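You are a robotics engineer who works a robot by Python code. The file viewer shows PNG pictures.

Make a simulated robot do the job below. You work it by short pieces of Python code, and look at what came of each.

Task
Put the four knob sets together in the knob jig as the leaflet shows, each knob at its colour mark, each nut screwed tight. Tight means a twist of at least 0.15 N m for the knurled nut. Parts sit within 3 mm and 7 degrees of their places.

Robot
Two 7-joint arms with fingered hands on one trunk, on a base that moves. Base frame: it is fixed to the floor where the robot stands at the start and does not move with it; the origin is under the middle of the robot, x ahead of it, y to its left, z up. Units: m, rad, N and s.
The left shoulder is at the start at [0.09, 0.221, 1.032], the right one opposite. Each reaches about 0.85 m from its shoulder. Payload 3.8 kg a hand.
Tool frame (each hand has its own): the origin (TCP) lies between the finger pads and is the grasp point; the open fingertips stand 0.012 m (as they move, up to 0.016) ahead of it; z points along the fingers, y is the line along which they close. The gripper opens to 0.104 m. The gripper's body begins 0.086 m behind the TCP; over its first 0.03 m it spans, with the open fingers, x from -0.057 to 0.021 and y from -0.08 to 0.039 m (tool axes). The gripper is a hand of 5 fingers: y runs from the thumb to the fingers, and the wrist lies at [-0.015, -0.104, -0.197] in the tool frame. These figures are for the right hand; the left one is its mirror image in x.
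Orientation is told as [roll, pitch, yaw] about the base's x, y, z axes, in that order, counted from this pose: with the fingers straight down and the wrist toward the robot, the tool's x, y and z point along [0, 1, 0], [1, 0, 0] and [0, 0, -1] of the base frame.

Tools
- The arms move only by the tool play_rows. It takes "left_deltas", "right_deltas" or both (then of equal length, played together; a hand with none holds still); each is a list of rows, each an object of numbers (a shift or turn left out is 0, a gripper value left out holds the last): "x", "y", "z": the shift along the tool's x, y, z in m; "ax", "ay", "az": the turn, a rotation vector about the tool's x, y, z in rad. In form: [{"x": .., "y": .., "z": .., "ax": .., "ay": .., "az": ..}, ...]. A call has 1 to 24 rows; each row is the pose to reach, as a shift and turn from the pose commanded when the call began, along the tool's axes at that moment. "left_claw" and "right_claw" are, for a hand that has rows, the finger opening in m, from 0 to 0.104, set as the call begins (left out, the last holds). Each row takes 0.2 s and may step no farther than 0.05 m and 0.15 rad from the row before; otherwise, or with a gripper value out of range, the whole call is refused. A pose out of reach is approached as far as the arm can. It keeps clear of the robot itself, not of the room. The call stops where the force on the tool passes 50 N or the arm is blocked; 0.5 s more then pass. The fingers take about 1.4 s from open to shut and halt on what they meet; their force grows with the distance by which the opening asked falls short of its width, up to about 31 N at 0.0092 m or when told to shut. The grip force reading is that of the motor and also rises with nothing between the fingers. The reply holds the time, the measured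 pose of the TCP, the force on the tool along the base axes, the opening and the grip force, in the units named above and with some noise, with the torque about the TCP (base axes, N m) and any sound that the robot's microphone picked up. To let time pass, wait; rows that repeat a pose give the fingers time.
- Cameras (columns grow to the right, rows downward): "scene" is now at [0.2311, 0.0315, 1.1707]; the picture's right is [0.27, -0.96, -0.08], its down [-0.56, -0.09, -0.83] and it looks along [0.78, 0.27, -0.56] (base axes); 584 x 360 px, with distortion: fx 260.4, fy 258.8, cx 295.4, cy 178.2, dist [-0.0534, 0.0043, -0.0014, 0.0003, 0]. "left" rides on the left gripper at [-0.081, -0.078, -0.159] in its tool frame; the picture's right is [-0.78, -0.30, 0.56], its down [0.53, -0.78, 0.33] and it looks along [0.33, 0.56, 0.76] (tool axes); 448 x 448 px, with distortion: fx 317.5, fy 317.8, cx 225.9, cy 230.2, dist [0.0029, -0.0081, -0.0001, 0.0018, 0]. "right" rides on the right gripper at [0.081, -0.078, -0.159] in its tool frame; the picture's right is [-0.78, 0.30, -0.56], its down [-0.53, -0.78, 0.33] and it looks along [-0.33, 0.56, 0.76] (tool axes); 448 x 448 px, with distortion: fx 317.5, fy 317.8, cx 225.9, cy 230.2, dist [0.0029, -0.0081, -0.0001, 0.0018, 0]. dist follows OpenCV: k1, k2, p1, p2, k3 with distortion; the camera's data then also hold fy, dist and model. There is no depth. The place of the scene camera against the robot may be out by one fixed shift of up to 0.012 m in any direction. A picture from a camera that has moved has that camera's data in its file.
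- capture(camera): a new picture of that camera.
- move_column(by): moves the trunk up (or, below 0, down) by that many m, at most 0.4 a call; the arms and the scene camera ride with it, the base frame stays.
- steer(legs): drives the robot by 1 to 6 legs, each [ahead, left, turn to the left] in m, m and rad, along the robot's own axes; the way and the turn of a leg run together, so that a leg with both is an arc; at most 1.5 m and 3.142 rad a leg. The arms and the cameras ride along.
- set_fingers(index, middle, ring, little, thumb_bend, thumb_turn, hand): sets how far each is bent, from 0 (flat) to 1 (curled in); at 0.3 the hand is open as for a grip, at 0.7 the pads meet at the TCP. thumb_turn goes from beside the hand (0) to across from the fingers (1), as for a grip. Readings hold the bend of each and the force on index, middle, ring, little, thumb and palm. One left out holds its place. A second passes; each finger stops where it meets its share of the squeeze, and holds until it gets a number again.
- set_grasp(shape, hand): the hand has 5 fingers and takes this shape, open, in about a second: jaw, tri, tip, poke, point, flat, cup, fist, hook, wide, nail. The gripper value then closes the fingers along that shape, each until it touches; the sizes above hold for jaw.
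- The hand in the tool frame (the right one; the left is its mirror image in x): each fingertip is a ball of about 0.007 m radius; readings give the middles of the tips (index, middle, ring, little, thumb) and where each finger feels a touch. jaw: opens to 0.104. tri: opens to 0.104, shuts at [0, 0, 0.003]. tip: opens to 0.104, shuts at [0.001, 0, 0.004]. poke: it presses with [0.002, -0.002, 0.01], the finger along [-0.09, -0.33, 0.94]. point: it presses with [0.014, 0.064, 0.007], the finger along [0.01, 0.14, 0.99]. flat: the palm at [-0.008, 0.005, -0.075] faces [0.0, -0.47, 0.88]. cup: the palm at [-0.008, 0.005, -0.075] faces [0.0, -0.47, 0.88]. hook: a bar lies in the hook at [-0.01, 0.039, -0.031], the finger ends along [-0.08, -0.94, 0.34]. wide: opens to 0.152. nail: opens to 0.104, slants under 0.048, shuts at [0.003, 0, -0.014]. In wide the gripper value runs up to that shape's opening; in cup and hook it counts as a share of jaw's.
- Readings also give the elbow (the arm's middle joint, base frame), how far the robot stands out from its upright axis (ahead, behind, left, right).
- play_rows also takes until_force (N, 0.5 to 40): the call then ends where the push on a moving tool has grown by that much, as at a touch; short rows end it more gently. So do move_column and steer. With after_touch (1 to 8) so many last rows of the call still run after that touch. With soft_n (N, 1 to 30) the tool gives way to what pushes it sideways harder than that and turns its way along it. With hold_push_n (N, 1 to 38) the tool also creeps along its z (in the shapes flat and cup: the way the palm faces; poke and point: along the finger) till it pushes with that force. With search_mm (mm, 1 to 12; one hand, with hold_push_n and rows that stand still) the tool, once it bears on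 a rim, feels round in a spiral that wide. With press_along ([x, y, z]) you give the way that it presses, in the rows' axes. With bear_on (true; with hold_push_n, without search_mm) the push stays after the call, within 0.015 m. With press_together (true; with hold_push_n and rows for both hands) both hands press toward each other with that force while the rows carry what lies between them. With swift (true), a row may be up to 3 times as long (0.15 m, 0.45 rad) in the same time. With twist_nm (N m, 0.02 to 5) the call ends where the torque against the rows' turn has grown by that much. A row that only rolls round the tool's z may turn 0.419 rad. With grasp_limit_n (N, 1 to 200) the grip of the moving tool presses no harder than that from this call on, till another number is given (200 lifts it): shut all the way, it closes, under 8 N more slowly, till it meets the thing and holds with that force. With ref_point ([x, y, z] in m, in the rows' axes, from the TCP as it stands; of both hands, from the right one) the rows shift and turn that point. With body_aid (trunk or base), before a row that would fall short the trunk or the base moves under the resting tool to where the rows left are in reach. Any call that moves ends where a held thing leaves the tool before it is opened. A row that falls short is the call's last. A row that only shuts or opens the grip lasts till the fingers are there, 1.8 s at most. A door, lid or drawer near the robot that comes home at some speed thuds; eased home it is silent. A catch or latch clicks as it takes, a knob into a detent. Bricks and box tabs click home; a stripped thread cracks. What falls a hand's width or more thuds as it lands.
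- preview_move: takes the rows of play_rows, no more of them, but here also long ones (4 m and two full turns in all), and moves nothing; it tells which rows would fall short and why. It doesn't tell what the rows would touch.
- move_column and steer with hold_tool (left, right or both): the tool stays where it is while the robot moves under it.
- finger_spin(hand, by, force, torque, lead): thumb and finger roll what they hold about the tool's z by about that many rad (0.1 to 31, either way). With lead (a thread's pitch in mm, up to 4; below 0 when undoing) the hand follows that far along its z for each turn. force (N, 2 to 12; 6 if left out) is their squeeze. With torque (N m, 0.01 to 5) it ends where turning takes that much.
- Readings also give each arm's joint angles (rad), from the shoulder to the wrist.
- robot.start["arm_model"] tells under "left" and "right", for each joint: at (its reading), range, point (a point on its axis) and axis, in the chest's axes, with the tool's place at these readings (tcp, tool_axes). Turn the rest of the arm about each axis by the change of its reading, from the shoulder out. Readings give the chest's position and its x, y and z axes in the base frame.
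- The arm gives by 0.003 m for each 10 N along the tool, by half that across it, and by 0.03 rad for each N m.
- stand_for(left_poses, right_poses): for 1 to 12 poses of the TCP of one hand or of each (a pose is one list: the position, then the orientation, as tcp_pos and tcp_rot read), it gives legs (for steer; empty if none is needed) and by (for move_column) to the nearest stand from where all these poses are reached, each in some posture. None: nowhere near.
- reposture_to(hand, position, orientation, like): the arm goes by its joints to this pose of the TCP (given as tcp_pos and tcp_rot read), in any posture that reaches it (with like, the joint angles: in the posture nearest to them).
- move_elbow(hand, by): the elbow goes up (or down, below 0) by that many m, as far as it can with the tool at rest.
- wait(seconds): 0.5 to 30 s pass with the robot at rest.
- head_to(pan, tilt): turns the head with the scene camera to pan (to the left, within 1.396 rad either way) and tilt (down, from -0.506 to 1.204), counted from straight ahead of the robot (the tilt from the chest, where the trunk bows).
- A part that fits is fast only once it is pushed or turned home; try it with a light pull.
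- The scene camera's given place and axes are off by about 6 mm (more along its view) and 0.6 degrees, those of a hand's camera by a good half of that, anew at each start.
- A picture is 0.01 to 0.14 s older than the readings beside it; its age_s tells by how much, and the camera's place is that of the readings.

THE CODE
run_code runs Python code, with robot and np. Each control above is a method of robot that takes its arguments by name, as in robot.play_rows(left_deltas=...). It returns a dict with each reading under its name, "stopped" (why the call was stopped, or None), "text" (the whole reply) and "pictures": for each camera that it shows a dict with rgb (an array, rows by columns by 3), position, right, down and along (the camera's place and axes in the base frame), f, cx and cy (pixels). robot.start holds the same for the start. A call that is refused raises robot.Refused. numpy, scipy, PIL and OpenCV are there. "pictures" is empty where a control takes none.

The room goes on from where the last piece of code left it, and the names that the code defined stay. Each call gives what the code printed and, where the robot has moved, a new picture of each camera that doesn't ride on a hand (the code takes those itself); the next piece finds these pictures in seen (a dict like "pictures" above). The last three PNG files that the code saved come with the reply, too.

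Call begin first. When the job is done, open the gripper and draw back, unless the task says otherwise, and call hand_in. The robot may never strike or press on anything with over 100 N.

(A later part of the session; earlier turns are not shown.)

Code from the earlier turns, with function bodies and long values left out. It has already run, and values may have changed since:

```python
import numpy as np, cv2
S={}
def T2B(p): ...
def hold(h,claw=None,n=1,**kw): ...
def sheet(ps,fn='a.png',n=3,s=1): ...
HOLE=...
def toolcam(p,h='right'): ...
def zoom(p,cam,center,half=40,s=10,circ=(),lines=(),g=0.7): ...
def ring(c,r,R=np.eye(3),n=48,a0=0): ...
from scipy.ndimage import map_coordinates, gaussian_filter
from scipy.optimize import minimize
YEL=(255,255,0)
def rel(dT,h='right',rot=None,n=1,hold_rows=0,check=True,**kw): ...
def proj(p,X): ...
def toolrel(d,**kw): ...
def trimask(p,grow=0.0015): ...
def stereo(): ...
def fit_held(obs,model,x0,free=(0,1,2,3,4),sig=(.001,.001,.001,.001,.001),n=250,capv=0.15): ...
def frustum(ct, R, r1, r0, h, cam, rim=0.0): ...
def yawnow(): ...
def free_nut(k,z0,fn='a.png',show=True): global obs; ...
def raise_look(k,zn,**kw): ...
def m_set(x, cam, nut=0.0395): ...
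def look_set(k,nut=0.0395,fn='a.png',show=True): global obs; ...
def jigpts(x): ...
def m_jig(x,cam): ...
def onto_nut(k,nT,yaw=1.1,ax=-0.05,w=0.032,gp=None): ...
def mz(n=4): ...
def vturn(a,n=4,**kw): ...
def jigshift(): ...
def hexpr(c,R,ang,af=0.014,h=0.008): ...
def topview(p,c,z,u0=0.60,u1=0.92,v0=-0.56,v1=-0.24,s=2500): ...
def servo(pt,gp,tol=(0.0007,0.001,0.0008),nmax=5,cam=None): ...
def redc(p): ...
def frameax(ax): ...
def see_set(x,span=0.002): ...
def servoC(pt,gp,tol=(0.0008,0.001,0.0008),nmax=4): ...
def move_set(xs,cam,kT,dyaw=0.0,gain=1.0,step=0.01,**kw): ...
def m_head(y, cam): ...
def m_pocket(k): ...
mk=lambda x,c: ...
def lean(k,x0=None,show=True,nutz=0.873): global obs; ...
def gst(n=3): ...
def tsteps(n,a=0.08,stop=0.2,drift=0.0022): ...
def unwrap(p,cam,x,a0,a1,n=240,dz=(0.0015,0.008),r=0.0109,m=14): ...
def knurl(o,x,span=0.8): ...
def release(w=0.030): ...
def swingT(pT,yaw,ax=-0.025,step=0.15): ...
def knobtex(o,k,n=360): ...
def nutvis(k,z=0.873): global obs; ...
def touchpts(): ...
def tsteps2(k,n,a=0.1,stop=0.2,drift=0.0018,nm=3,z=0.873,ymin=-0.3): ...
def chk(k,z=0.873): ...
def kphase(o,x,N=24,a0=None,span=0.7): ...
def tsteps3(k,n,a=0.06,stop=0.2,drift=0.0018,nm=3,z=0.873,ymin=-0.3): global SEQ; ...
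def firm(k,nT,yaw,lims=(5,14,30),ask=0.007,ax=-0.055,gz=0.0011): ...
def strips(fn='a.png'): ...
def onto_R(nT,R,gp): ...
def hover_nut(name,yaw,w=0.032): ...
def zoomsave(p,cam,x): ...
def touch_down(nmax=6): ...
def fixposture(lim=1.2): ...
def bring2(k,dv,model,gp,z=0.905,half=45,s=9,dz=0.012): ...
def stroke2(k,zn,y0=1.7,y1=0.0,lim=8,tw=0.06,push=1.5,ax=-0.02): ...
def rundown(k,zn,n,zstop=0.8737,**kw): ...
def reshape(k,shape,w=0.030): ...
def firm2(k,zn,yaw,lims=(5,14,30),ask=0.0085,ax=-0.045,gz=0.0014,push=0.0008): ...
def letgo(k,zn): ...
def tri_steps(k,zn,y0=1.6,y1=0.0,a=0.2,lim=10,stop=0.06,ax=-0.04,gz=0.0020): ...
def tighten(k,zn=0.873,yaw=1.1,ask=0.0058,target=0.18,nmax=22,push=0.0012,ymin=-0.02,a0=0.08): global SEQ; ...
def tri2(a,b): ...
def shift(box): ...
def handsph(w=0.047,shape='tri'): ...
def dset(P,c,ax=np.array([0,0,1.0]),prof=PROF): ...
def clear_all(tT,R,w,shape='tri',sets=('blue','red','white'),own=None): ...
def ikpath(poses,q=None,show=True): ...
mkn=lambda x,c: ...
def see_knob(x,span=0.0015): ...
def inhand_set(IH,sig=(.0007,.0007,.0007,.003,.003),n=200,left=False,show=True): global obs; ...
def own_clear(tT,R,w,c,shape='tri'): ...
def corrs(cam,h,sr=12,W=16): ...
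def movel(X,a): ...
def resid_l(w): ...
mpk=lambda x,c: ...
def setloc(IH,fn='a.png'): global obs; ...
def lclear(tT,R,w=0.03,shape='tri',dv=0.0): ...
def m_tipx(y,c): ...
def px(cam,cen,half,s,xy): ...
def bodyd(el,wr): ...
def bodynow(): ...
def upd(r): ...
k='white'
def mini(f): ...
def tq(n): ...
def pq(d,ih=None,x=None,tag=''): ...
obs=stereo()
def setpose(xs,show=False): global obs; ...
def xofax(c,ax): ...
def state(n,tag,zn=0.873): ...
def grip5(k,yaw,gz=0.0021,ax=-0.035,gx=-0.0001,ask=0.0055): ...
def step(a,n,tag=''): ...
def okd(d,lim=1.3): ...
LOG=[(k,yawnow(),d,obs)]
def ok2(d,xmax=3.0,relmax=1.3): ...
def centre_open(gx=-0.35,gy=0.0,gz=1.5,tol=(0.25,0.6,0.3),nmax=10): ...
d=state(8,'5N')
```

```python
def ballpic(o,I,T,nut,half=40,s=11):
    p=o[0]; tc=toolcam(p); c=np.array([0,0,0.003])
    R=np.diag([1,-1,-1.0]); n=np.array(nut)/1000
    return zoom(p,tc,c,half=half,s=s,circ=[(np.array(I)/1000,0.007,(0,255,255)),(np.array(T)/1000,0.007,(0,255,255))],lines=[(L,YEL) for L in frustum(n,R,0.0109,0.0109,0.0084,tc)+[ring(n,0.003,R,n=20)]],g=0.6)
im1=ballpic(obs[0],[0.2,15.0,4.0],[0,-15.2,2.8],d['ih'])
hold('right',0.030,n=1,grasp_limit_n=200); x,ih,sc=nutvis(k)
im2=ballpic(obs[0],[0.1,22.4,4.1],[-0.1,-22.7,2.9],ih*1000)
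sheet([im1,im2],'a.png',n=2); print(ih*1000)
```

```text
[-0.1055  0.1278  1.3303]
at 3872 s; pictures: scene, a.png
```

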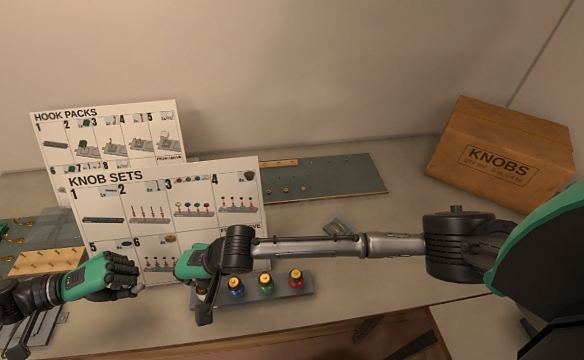

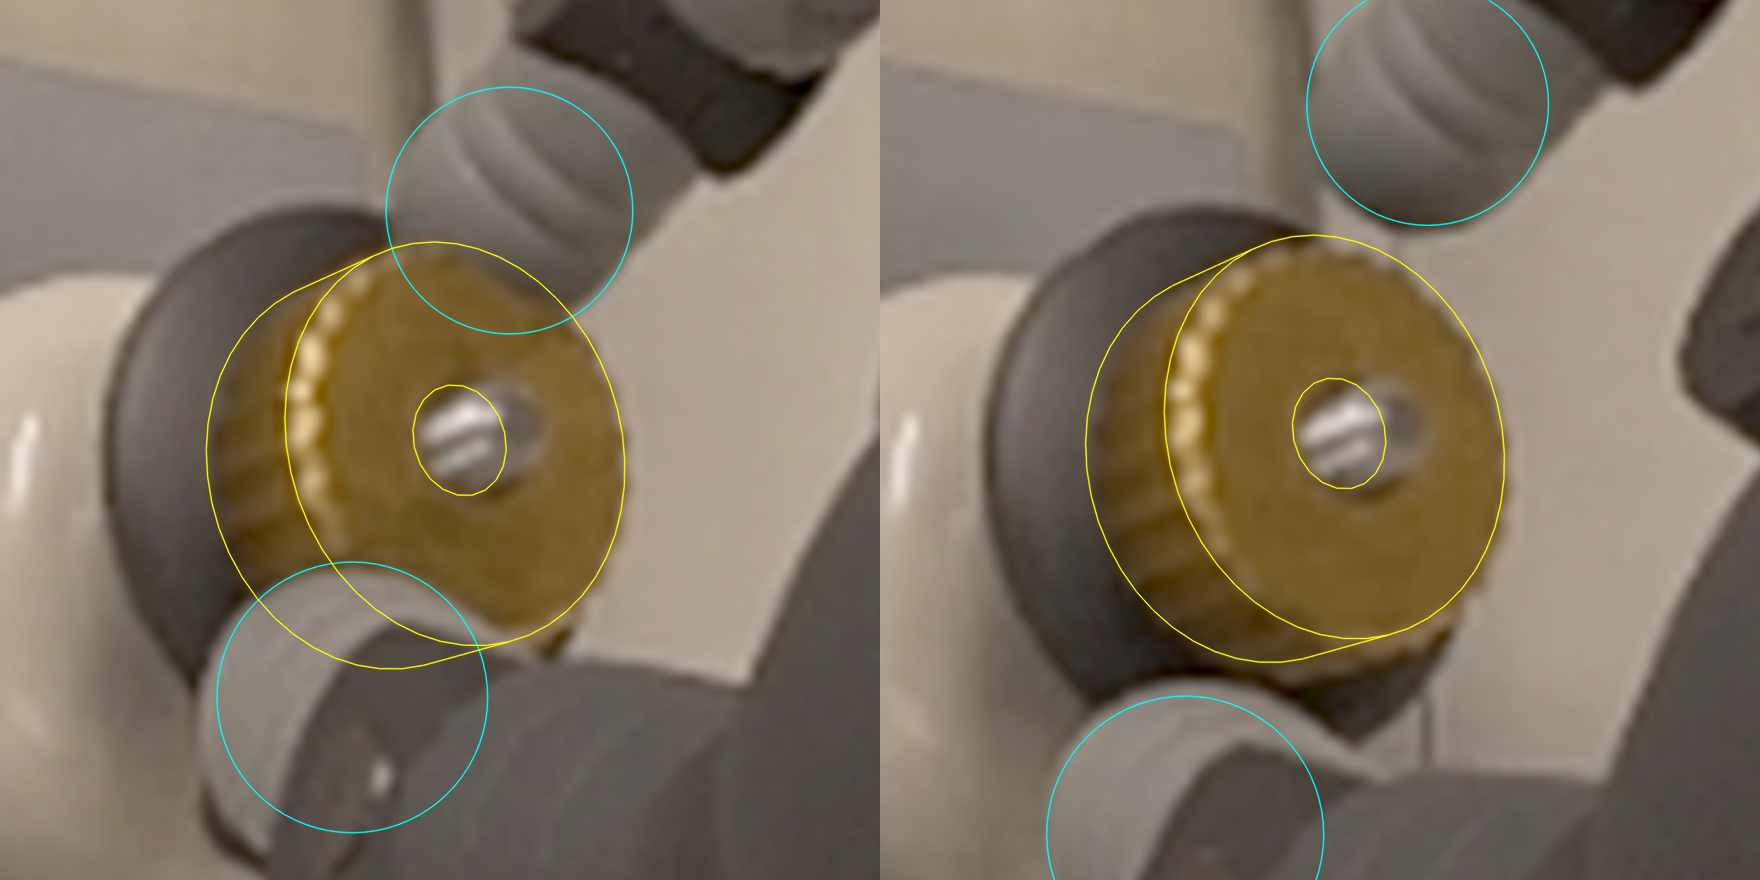

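```python
def squeeze(lims=(10,14,18,22,26,31),n=3,wmin=0.0135):
    d=None
    for lim in lims:
        hold('right',None,n=1,grasp_limit_n=lim); d=state(n,'%dN'%lim); print('   w',d['w'],S['right_finger_force'])
        if not (abs(d['ih'][0]-0.1)<1.0 and d['sc']>0.06 and min(d['fl'])>0.7*lim) or d['w']<wmin: return False,d
    return True,d
hold('right',0.005,n=3,grasp_limit_n=5); d=state(3,'5N')
if abs(d['ih'][0]-0.05)<0.55:
    ok,d=squeeze((10,14))
    if ok: rel([0,0,-0.0007],n=2); d=state(3,'push')
sheet([zoom(p,c,T2B(np.r_[HOLE[k][:2],0.868]),half=45,s=10,g=0.6) for p,c,m in obs],'a.png',n=2)
```

```text
5N yaw 1.195 Mz 0.013(n3) Mxy [ 0.01 -0.02] F [ 0.2  0.1 -0.2] f [4.  3.9] I [-0.1 14.8  3.6] T [ -0.2 -16.8   3. ] tI [-0.3 10.2  3.7] tT [  0.1 -11.2   3.2] nut [-0.2  0.1  1.4] [-0.2  0.1] 0.8731
10N yaw 1.195 Mz 0.000(n3) Mxy [-0.01 -0.02] F [0.2 0.2 0.3] f [9.4 9.4] I [-0.1 14.8  3.6] T [ -0.7 -15.5   2.6] tI [ 0.1 10.2  3. ] tT [  0.2 -10.7   2.8] nut [-0.3 -0.2  1.5] [-0.1 -0.3] 0.8729
   w 0.0179 10.2
14N yaw 1.195 Mz 0.017(n3) Mxy [ 0.   -0.01] F [ 0.3 -0.4 -0.1] f [12.3 12.8] I [-0.1 14.8  3.6] T [ -0.4 -14.6   3.2] tI [ 0.2 10.9  4.2] tT [ 0.3 -9.9  3.1] nut [-0.2  0.6  1.7] [0.1 0.3] 0.8729
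   w 0.0154 13.7
push yaw 1.195 Mz -0.003(n3) Mxy [-0.02 -0.01] F [ 0.1 -0.4  0.8] f [12.5 13. ] I [-0.1 14.8  3.6] T [ -0.4 -14.6   3.2] tI [-0.  11.1  3.9] tT [  0.2 -10.2   2.6] nut [-0.5  0.7  1.5] [0.4 0.3] 0.8729
at 3883 s; pictures: scene, a.png
```

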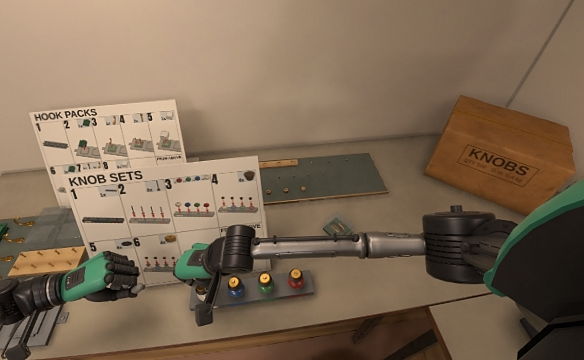

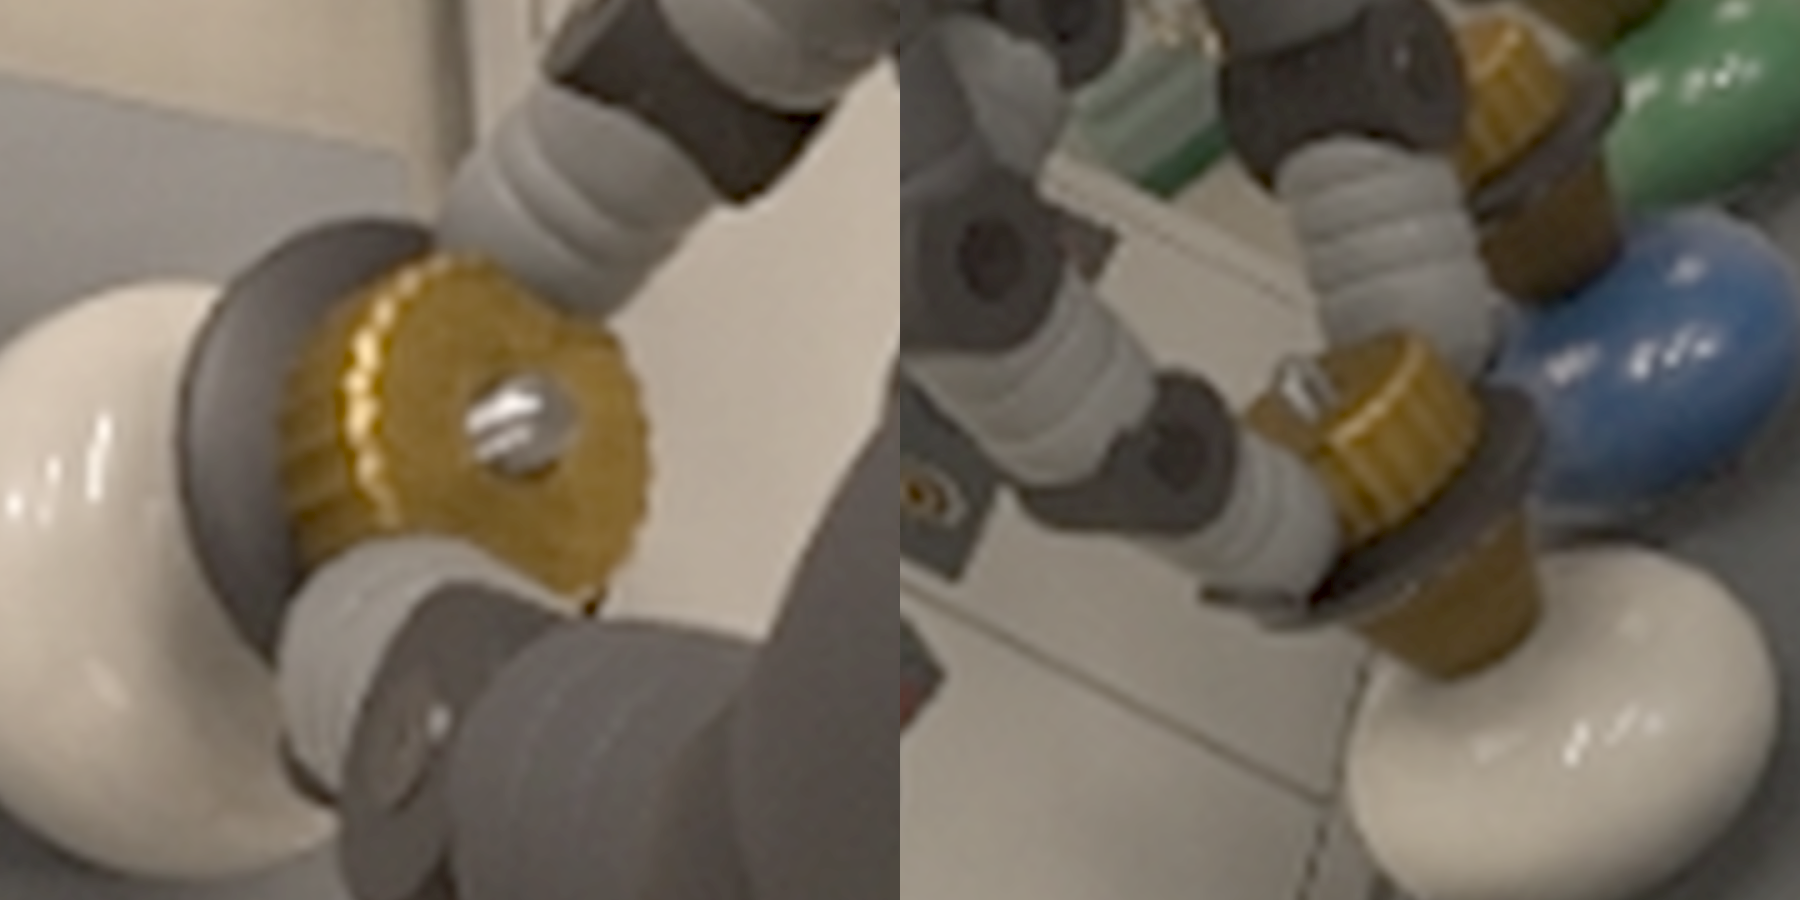

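```python
for i in range(3):
    d=step(0.03,4)
    if d['m']>0.03: break
ok,d=squeeze((18,22,26,31))
sheet([zoom(p,c,T2B(np.r_[HOLE[k][:2],0.868]),half=45,s=10,g=0.6) for p,c,m in obs],'a.png',n=2)
```

```text
a0.030 yaw 1.169 Mz 0.018(n4) Mxy [ 0.   -0.01] F [ 0.1 -0.   0.6] f [12.9 12.9] I [-0.1 14.8  3.6] T [ -0.8 -15.4   2.3] tI [ 0.  11.   3.6] tT [ -0.2 -10.2   2.2] nut [-0.5  0.5  1.5] [0.3 0.2] 0.8728
a0.030 yaw 1.140 Mz 0.022(n4) Mxy [0. 0.] F [ 0.7 -0.2  2.5] f [13.4 13. ] I [-0.1 14.8  3.6] T [  0.5 -15.2   3. ] tI [ 0.2 10.9  4.4] tT [  0.1 -10.1   2.8] nut [0.  0.5 0.9] [-1.   0.4] 0.873
a0.030 yaw 1.111 Mz 0.037(n4) Mxy [-0.01  0.02] F [ 0.8 -0.1  3.1] f [13.6 13.5] I [-0.1 14.8  3.6] T [  0.5 -15.2   3. ] tI [ 0.4 11.   4. ] tT [ 0.  -9.6  3.2] nut [-0.4  0.3  0.9] [-0.8  0.3] 0.8731
18N yaw 1.111 Mz 0.063(n3) Mxy [0. 0.] F [ 0.7 -0.1  2.8] f [16.4 16.4] I [-0.1 14.8  3.6] T [ -0.5 -14.9   3.1] tI [ 0.3 10.9  4.2] tT [ 0.2 -9.7  3.2] nut [-0.3  0.3  0.8] [-0.9  0.3] 0.8731
   w 0.0162 18.1
22N yaw 1.111 Mz 0.060(n3) Mxy [ 0.   -0.01] F [ 0.6 -0.3  2.8] f [20.8 20.6] I [ 0.4 14.7  3.7] T [ -0.2 -13.9   1.6] tI [ 0.9 11.8  3.9] tT [ 0.4 -9.8  3.1] nut [-0.3  0.8  1.1] [-0.6  0.6] 0.8727
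   w 0.0151 21.8
26N yaw 1.111 Mz 0.050(n3) Mxy [ 0.01 -0.  ] F [ 0.5 -0.4  2.7] f [24.8 24.8] I [-0.5 14.9  3.7] T [ -0.2 -13.9   1.6] tI [-0.1 11.8  4.3] tT [ 1.2 -8.7  1.9] nut [-0.2  1.   1. ] [-0.5  0.8] 0.8727
   w 0.0148 26.0
31N yaw 1.110 Mz 0.033(n3) Mxy [ 0.01 -0.  ] F [ 0.8 -0.1  2.8] f [28.7 28.3] I [ 1.1 15.6  3.3] T [ -0.2 -13.9   1.6] tI [ 0.7 11.7  4.1] tT [ 0.4 -9.1  1.7] nut [-0.3  1.   1.3] [-0.5  0.9] 0.8726
   w 0.0147 31.4
at 3903 s; pictures: scene, a.png
```

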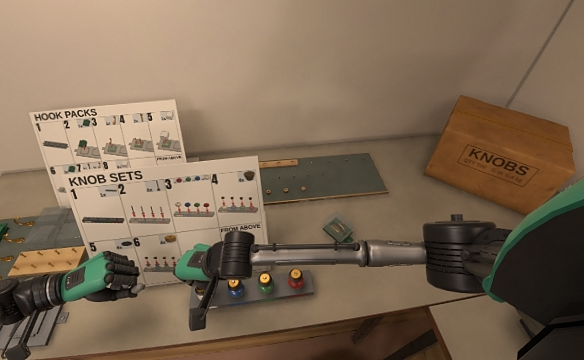

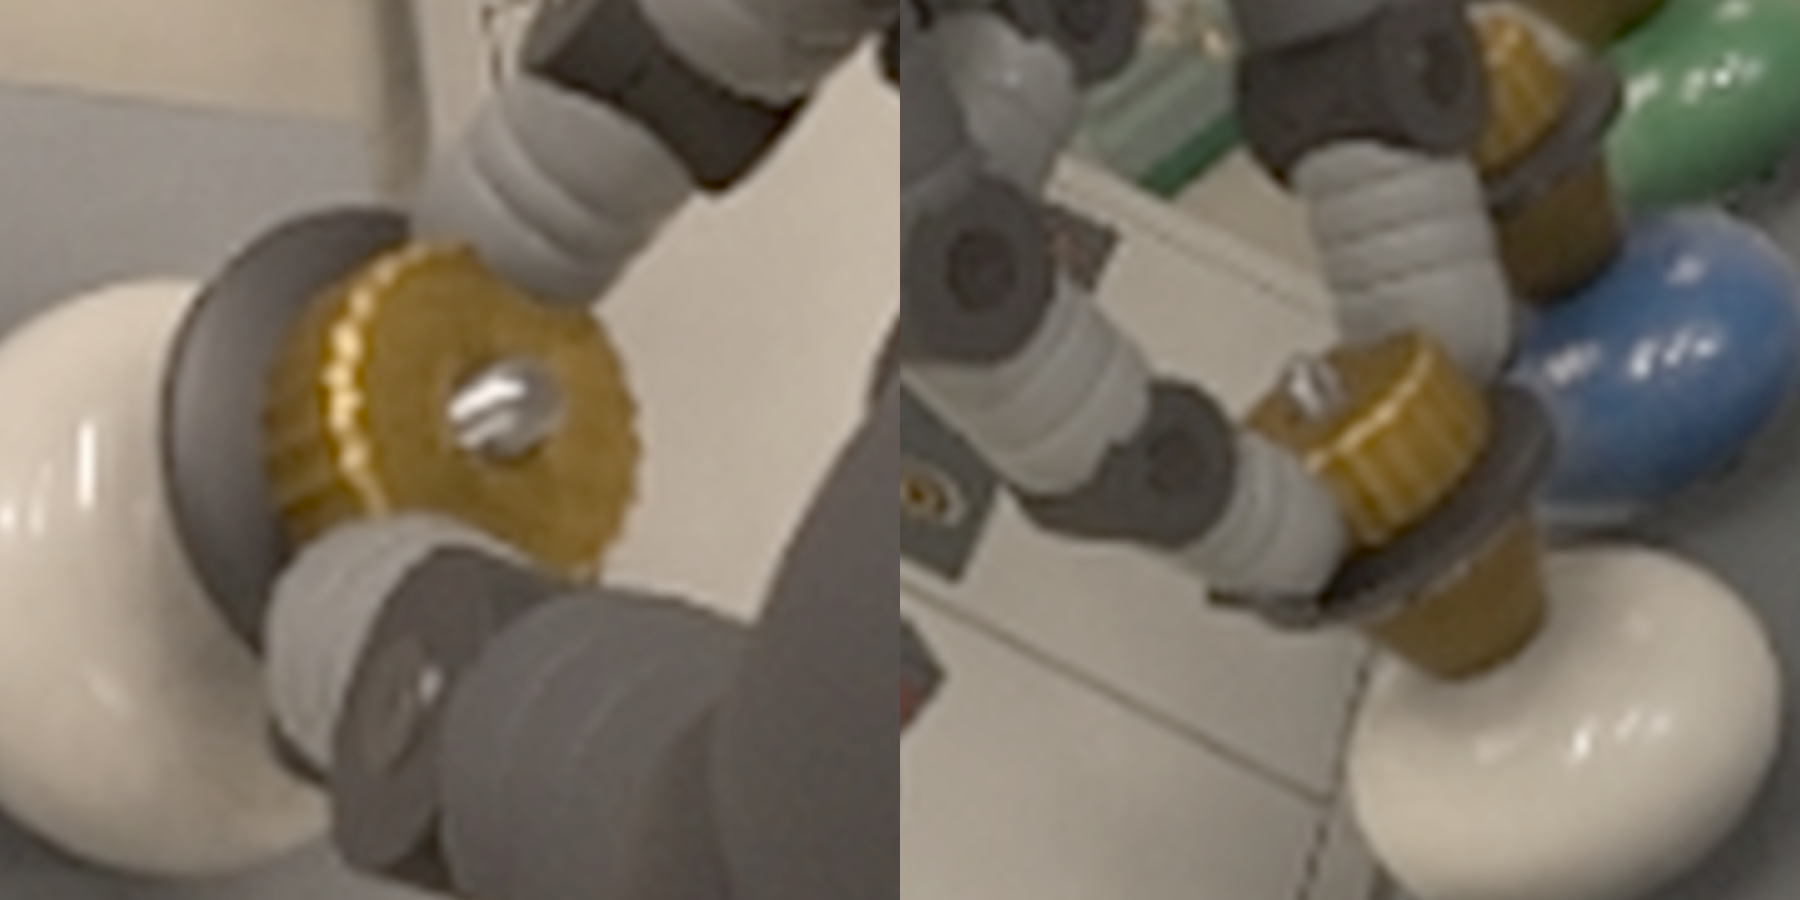

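```python
def creep(target=0.172,nmax=14,ymin=0.55,x0=None,xtol=0.75,stop1=None):
    global LOG
    d=state(4,'start'); LOG=[(k,yawnow(),d,obs)]; x0=d['ih'][0] if x0 is None else x0; m=d['m']; f0=min(d['f'])
    for i in range(nmax):
        a=0.03 if m<0.09 else (0.02 if m<0.135 else 0.012)
        if yawnow()-a<ymin or bodynow()<0.22: return 'range',m
        d=step(a,6 if m<0.09 else 10); m=d['m']
        if abs(d['ih'][0]-x0)>xtol or d['sc']<0.06 or min(d['fl'])<0.8*f0: return 'drift',m
        if m>=target-0.008:
            d2=tq(14); n1=len(d['M']); m=(n1*m+14*d2['m'])/(n1+14); print('   confirm %.3f -> %.3f'%(d2['m'],m))
            if m>=target-0.003: return 'tight',m
        if stop1 and m>stop1: return 'stage',m
    return 'n',m
print(creep(stop1=0.125))
SEQ=[(y_,o_,d_['x'],d_['m']) for _,y_,d_,o_ in LOG]; strips('b.png')
sheet([zoom(p,c,T2B(np.r_[HOLE[k][:2],0.868]),half=45,s=10,g=0.6) for p,c,m in obs],'a.png',n=2)
```

```text
start yaw 1.112 Mz 0.048(n4) Mxy [0.02 0.01] F [ 0.6 -0.3  2.9] f [28.7 28.4] I [ 0.6 15.2  3.7] T [ -0.2 -13.9   1.6] tI [ 0.3 11.9  4.2] tT [ 0.5 -9.1  2.6] nut [ 0.5  0.8 -0.2] [-1.4  1. ] 0.8741
a0.030 yaw 1.081 Mz 0.067(n6) Mxy [ 0.   -0.01] F [ 0.7 -0.1  0.9] f [28.2 28. ] I [ 0.1 14.7  4.1] T [  1.4 -13.8   1.5] tI [-0.2 11.8  4.1] tT [  0.8 -10.    3. ] nut [-0.2  0.7  0.9] [-0.7  0.2] 0.8729
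a0.030 yaw 1.052 Mz 0.062(n6) Mxy [ 0.02 -0.01] F [ 0.1 -0.3  0.8] f [28.4 28.5] I [ 0.1 14.7  4.1] T [ -1.3 -13.5   1.5] tI [ 0.2 12.   4.2] tT [-0.1 -9.2  1.8] nut [-0.8  1.   1.2] [0.3 0.1] 0.8727
('drift', np.float64(0.06166666666666667))
at 3914 s; pictures: scene, b.png, a.png
```

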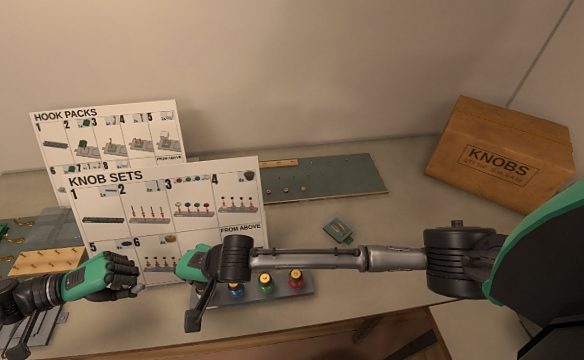

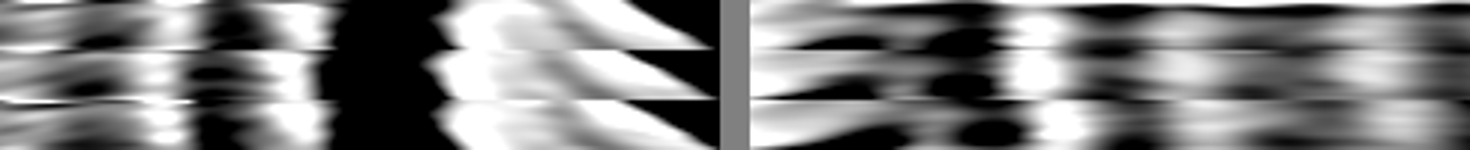

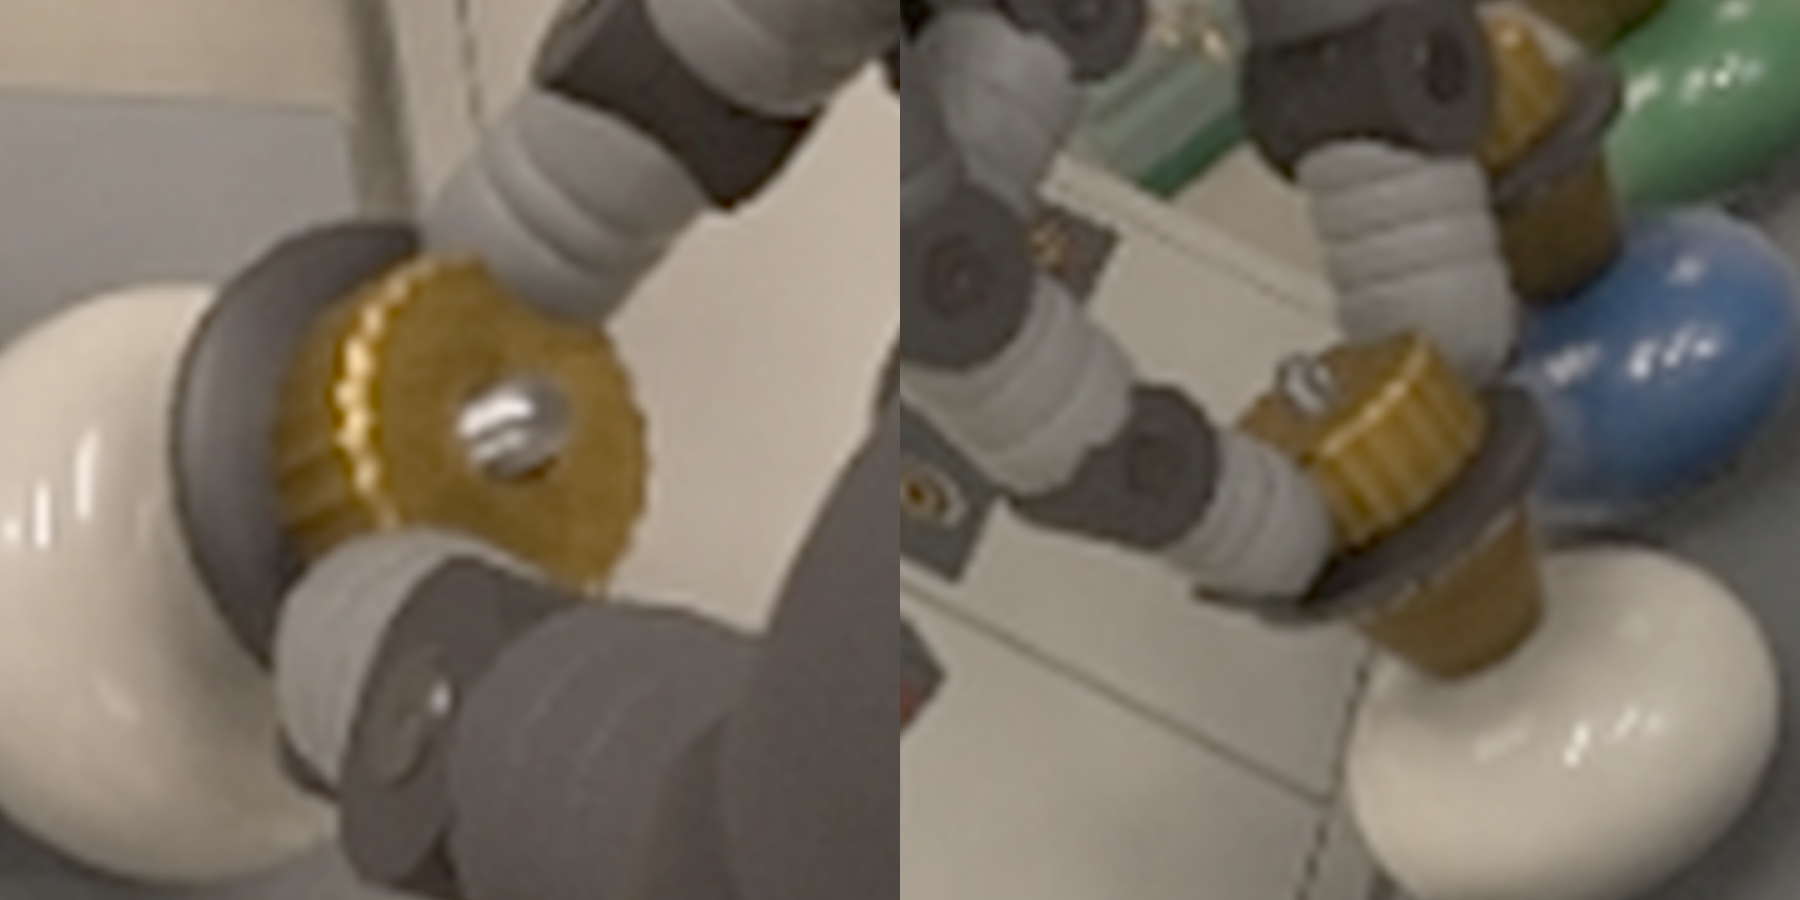

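```python
Rdn=np.diag([1,-1,-1.0])
def nut_xy(p,z=0.0012,y0=(0,0.0005)):
    tc=toolcam(p); m=trimask(p,0.001); md=lambda y,c: frustum(np.array(y[:3]),Rdn,0.0109,0.0109,0.0084,c)
    y,sc=fit_held([(p,tc,m)],md,np.r_[y0,z],free=(0,1),sig=(.0007,.0007),n=25,capv=0.2); return y[:2]*1000,sc
def patch_shift(p0,p1,X,half=11):
    tc=toolcam(p0); uv=proj(tc,np.array(X))[0]; g0=p0['rgb'].astype(np.float32).mean(2); g1=p1['rgb'].astype(np.float32).mean(2)
    hp=lambda g: gaussian_filter(np.log(g+8),0.7)-gaussian_filter(np.log(g+8),3); g0=hp(g0); g1=hp(g1)
    yy,xx=np.mgrid[-half:half+1,-half:half+1]; w=(xx**2+yy**2<=half**2); xx=xx[w]+uv[0]; yy=yy[w]+uv[1]; a=map_coordinates(g0,[yy,xx],order=1); a=(a-a.mean())/a.std()
    def cost(s): b=map_coordinates(g1,[yy+s[1],xx+s[0]],order=1); return -np.mean(a*(b-b.mean())/b.std())
    s0=min([(i,j) for i in range(-4,5) for j in range(-4,5)],key=cost); s=minimize(cost,s0,method='Nelder-Mead',options=dict(initial_simplex=np.array([s0,np.add(s0,(0.5,0)),np.add(s0,(0,0.5))],float),xatol=0.02)).x
    J=np.c_[proj(tc,np.array(X)+[0.001,0,0])[0]-uv,proj(tc,np.array(X)+[0,0.001,0])[0]-uv]; return np.linalg.solve(J,s)
def track(p0,p1):
    n,sc=nut_xy(p1); i=patch_shift(p0,p1,[0.001,0.019,-0.002]); t=patch_shift(p0,p1,[0.001,-0.018,-0.001]); return n,i,t
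p0=LOG[0][3][0][0]
for _,y_,d_,o_ in LOG:
    n,i,t=track(p0,o_[0][0]); print(round(y_,3),np.round(n,2),np.round(i,2),np.round(t,2),'rel',round(n[0]-(i[0]+t[0])/2,2))
```

```text
1.112 [-0.41  1.03] [-0. -0.] [-0. -0.] rel -0.41
1.081 [-0.42  0.99] [ 0.03 -0.02] [-0.43  0.04] rel -0.22
1.052 [-0.9  1.2] [ 0.04 -0.02] [-0.95  0.02] rel -0.45
at 3914 s; pictures: none, as the robot has not moved
```

```python
def creep(target=0.172,nmax=14,ymin=0.55,stop1=None,new=False,reltol=0.6):
    global LOG,P0,REL0
    if new:
        d=state(4,'start'); LOG=[(k,yawnow(),d,obs)]; P0=obs[0][0]; REL0=nut_xy(P0)[0][0]; print('   rel0',round(REL0,2))
    d=LOG[-1][2]; m=d['m']; f0=min(d['f'])
    for i in range(nmax):
        a=0.03 if m<0.09 else (0.02 if m<0.135 else 0.012)
        if yawnow()-a<ymin or bodynow()<0.22: return 'range',m
        r=vturn(a,n=2); d=tq(6 if m<0.09 else 10); m=d['m']; ob_=stereo(); n,fi,ft=track(P0,ob_[0][0]); rel_=n[0]-(fi[0]+ft[0])/2
        d['x']=np.r_[HOLE[k][:2],0.873,0,0]; LOG.append((k,yawnow(),d,ob_))
        print('a%.3f yaw %.3f Mz %.3f'%(a,yawnow(),m),'F',np.round(d['F'],1),'f',np.round(d['f'],1),'nut',np.round(n,2),'dI',np.round(fi,2),'dT',np.round(ft,2),'rel %.2f'%rel_,'tz',np.round(d['tp'][:,2],1),r['stopped'] or '')
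        if abs(rel_-REL0)>reltol or abs(n[0])>2.5 or min(d['fl'])<0.8*f0 or r['stopped']: return 'drift',m
        if m>=target-0.008:
            d2=tq(14); n1=len(d['M']); m=(n1*m+14*d2['m'])/(n1+14); d['m']=m; print('   confirm %.3f -> %.3f'%(d2['m'],m))
            if m>=target-0.003: return 'tight',m
        if stop1 and m>stop1: return 'stage',m
    return 'n',m
def look2(fn='a.png'):
    sheet([zoom(p,c,T2B(np.r_[HOLE[k][:2],0.868]),half=45,s=10,g=0.6) for p,c,m in LOG[-1][3]],fn,n=2)
P0=p0; REL0=-0.38
print(creep(stop1=0.12,nmax=8)); look2()
```

```text
a0.030 yaw 1.020 Mz 0.052 F [0.8 0.  1. ] f [27.9 27.6] nut [-0.68  0.95] dI [-0.01  0.  ] dT [-0.7  -0.01] rel -0.32 tz [4.  2.8] 
a0.030 yaw 0.993 Mz 0.042 F [ 0.1 -0.1  1. ] f [28.6 28.4] nut [-0.63  1.06] dI [ 0.03 -0.03] dT [-0.66 -0.02] rel -0.31 tz [4.4 2. ] 
a0.030 yaw 0.957 Mz 0.093 F [-0.1 -0.2  1. ] f [28.5 28.4] nut [-0.15  0.89] dI [ 0.09 -0.11] dT [ 0.41 -0.2 ] rel -0.40 tz [3.8 2.1] 
a0.020 yaw 0.936 Mz 0.081 F [-0.1 -0.2  0.8] f [28.1 28.1] nut [-0.38  0.87] dI [ 0.07 -0.09] dT [-0.37 -0.17] rel -0.23 tz [4.  2.7] 
a0.030 yaw 0.909 Mz 0.082 F [-0.4 -0.2  0.9] f [28.4 28.5] nut [-0.4   0.81] dI [ 0.11 -0.07] dT [-0.79 -0.13] rel -0.06 tz [4.1 2.2] 
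a0.030 yaw 0.876 Mz 0.113 F [ 0.4 -0.7  0.8] f [28.4 28.6] nut [-0.2   0.73] dI [ 0.16 -0.12] dT [-0.23 -0.25] rel -0.17 tz [4.  2.8] 
a0.020 yaw 0.863 Mz 0.135 F [ 0.2 -0.6  2.6] f [29.1 28.8] nut [-0.37  0.89] dI [ 0.18 -0.1 ] dT [-0.36 -0.23] rel -0.28 tz [4.  3.1] 
('stage', np.float64(0.135))
at 3947 s; pictures: scene, a.png
```

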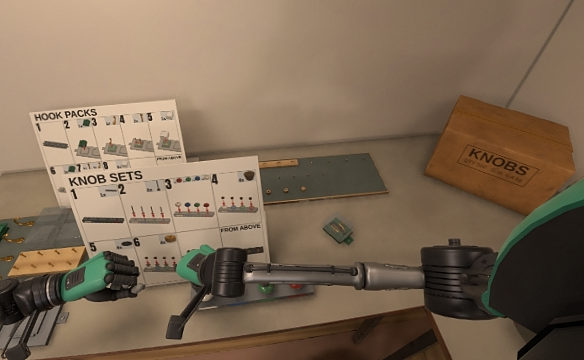

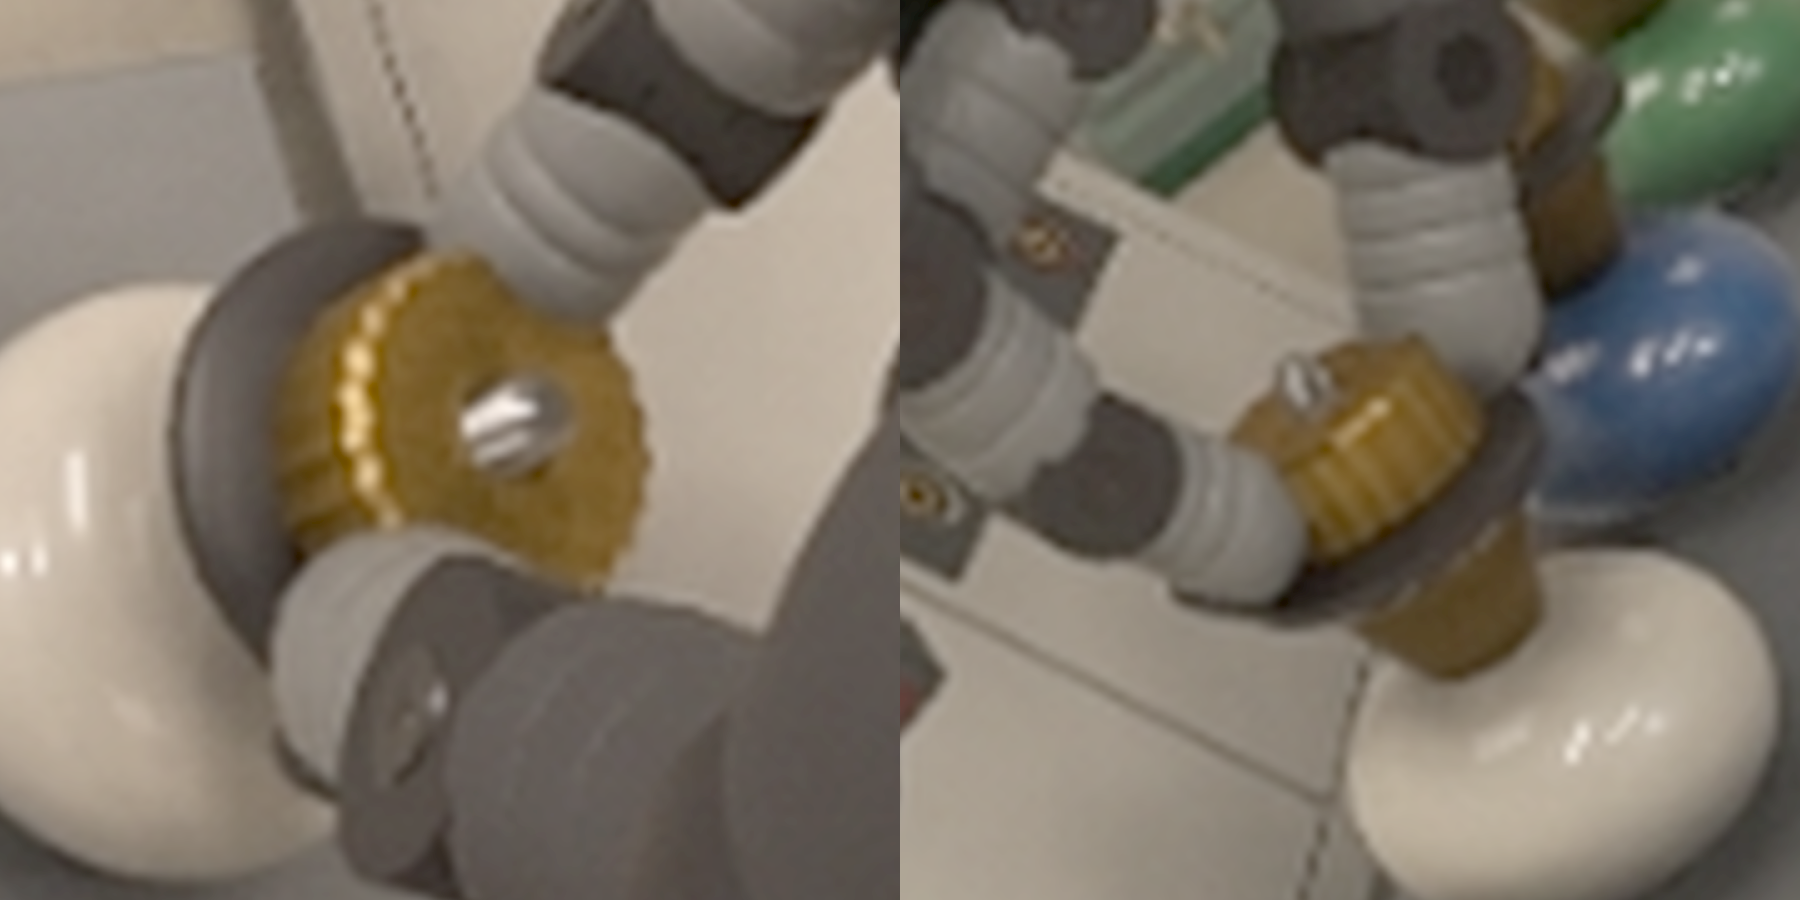

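```python
LOG[-1][2]['m']=0.136
print(creep(target=0.174,nmax=10,reltol=0.5)); look2()
```

```text
a0.012 yaw 0.844 Mz 0.058 F [ 0.  -0.1  3.4] f [23.6 22.5] nut [0.02 0.14] dI [ 0.22 -2.81] dT [-0.04  2.53] rel -0.07 tz [4.1 2.5] 
('drift', np.float64(0.057999999999999996))
at 3953 s; pictures: scene, a.png
```

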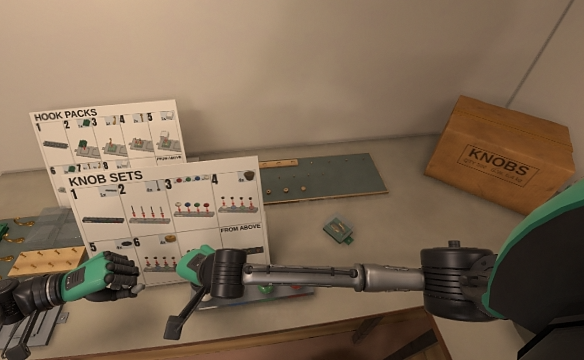

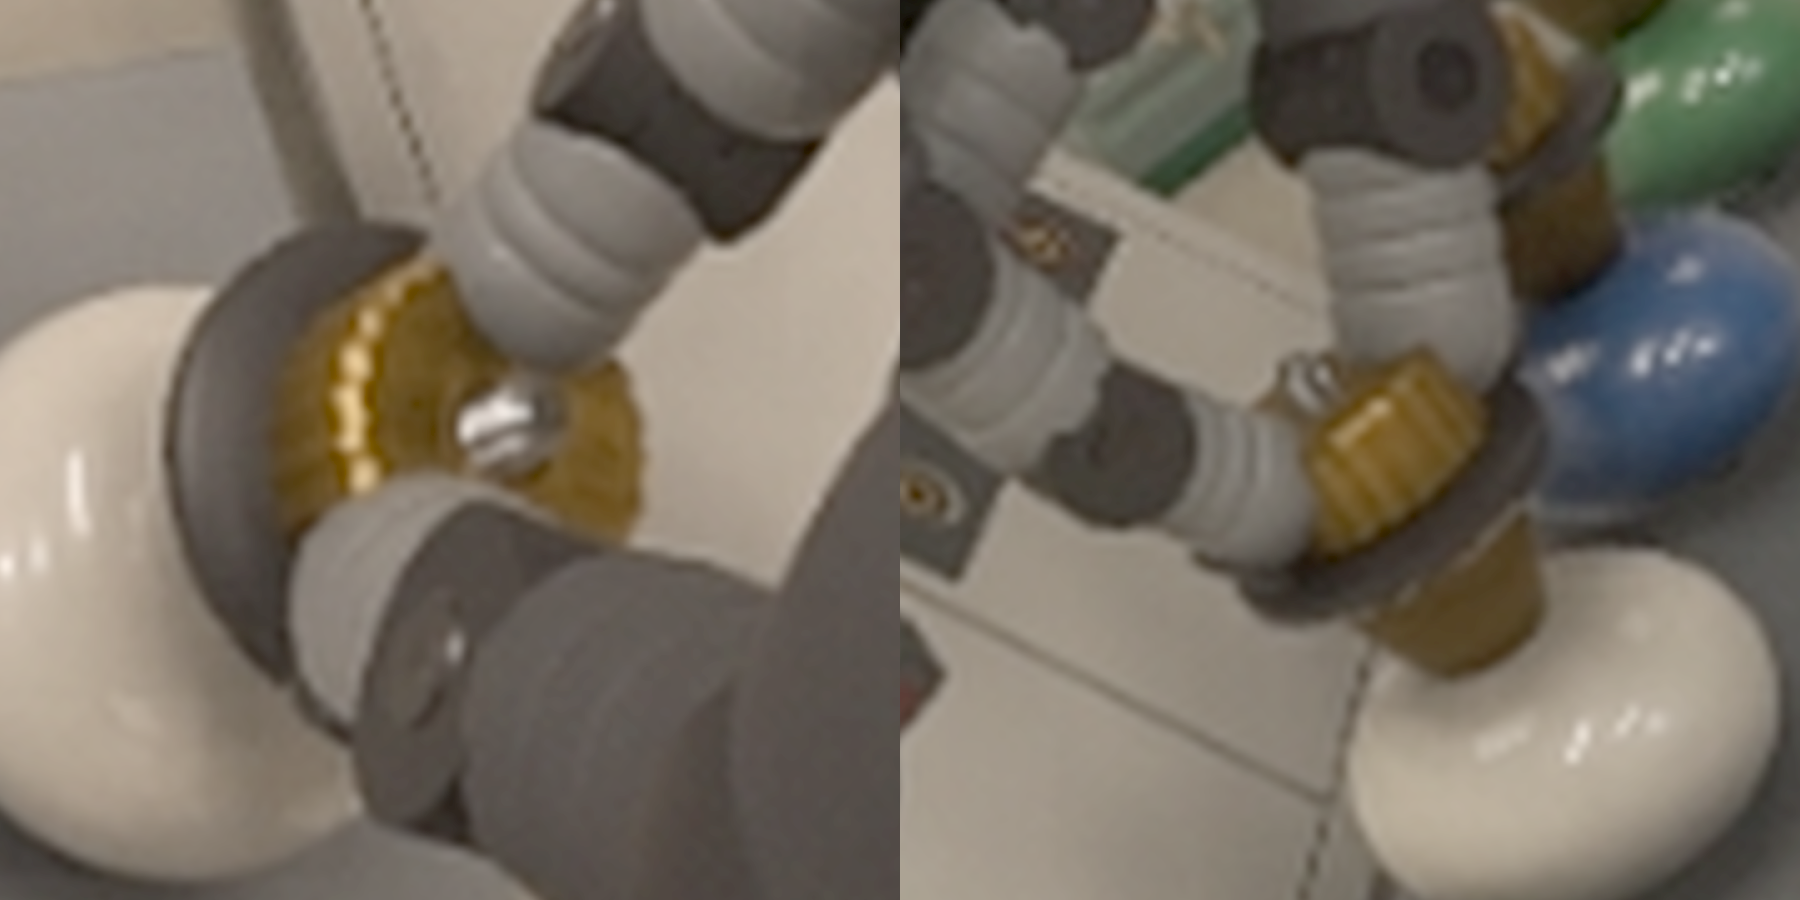

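```python
d=state(4,'B'); print(d['w'],S['right_finger_force']); p0=obs[0][0]
r=hold('right',0.0015,n=1,grasp_limit_n=27); d=state(4,'27'); print(d['w'],S['right_finger_force'],[np.round(v,2) for v in track(p0,obs[0][0])])
if abs(d['ih'][0])<1.2 and d['w']>0.008:
    r=hold('right',None,n=1,grasp_limit_n=31); d=state(4,'31'); print(d['w'],S['right_finger_force'],[np.round(v,2) for v in track(p0,obs[0][0])])
sheet([zoom(p,c,T2B(np.r_[HOLE[k][:2],0.868]),half=45,s=10,g=0.6) for p,c,m in obs],'a.png',n=2)
```

```text
B yaw 0.844 Mz 0.062(n4) Mxy [-0.01  0.01] F [ 0.3 -0.3  3.5] f [22.3 21.5] I [ 1.5 11.   3. ] T [  1.  -10.8   2.4] tI [ 1.1 11.1  3.8] tT [ 1.  -9.8  3. ] nut [-0.5  0.1  2.2] [-0.1 -0.4] 0.8726
0.0116 22.6
27 yaw 0.842 Mz 0.077(n4) Mxy [0.   0.02] F [ 0.4 -0.5  3.6] f [24.8 24.4] I [ 1.5 11.   3. ] T [  1.  -10.8   2.4] tI [ 0.9 10.9  4.1] tT [ 1.2 -9.9  2.5] nut [-0.4  0.3  2.2] [-0.1 -0.3] 0.8725
0.0116 27.3 [array([0.12, 0.08]), array([0.02, 0.02]), array([0.28, 0.11])]
31 yaw 0.843 Mz 0.080(n4) Mxy [0. 0.] F [ 0.1 -0.4  3.7] f [29.  28.4] I [ 1.5 11.   3. ] T [  1.  -10.8   2.4] tI [ 0.8 11.2  4.1] tT [  1.1 -10.2   3.3] nut [-0.5  0.4  2.5] [ 0.  -0.2] 0.8724
0.0108 31.2 [array([0.06, 0.22]), array([ 0.08, -0.19]), array([0.26, 0.49])]
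at 3962 s; pictures: scene, a.png
```

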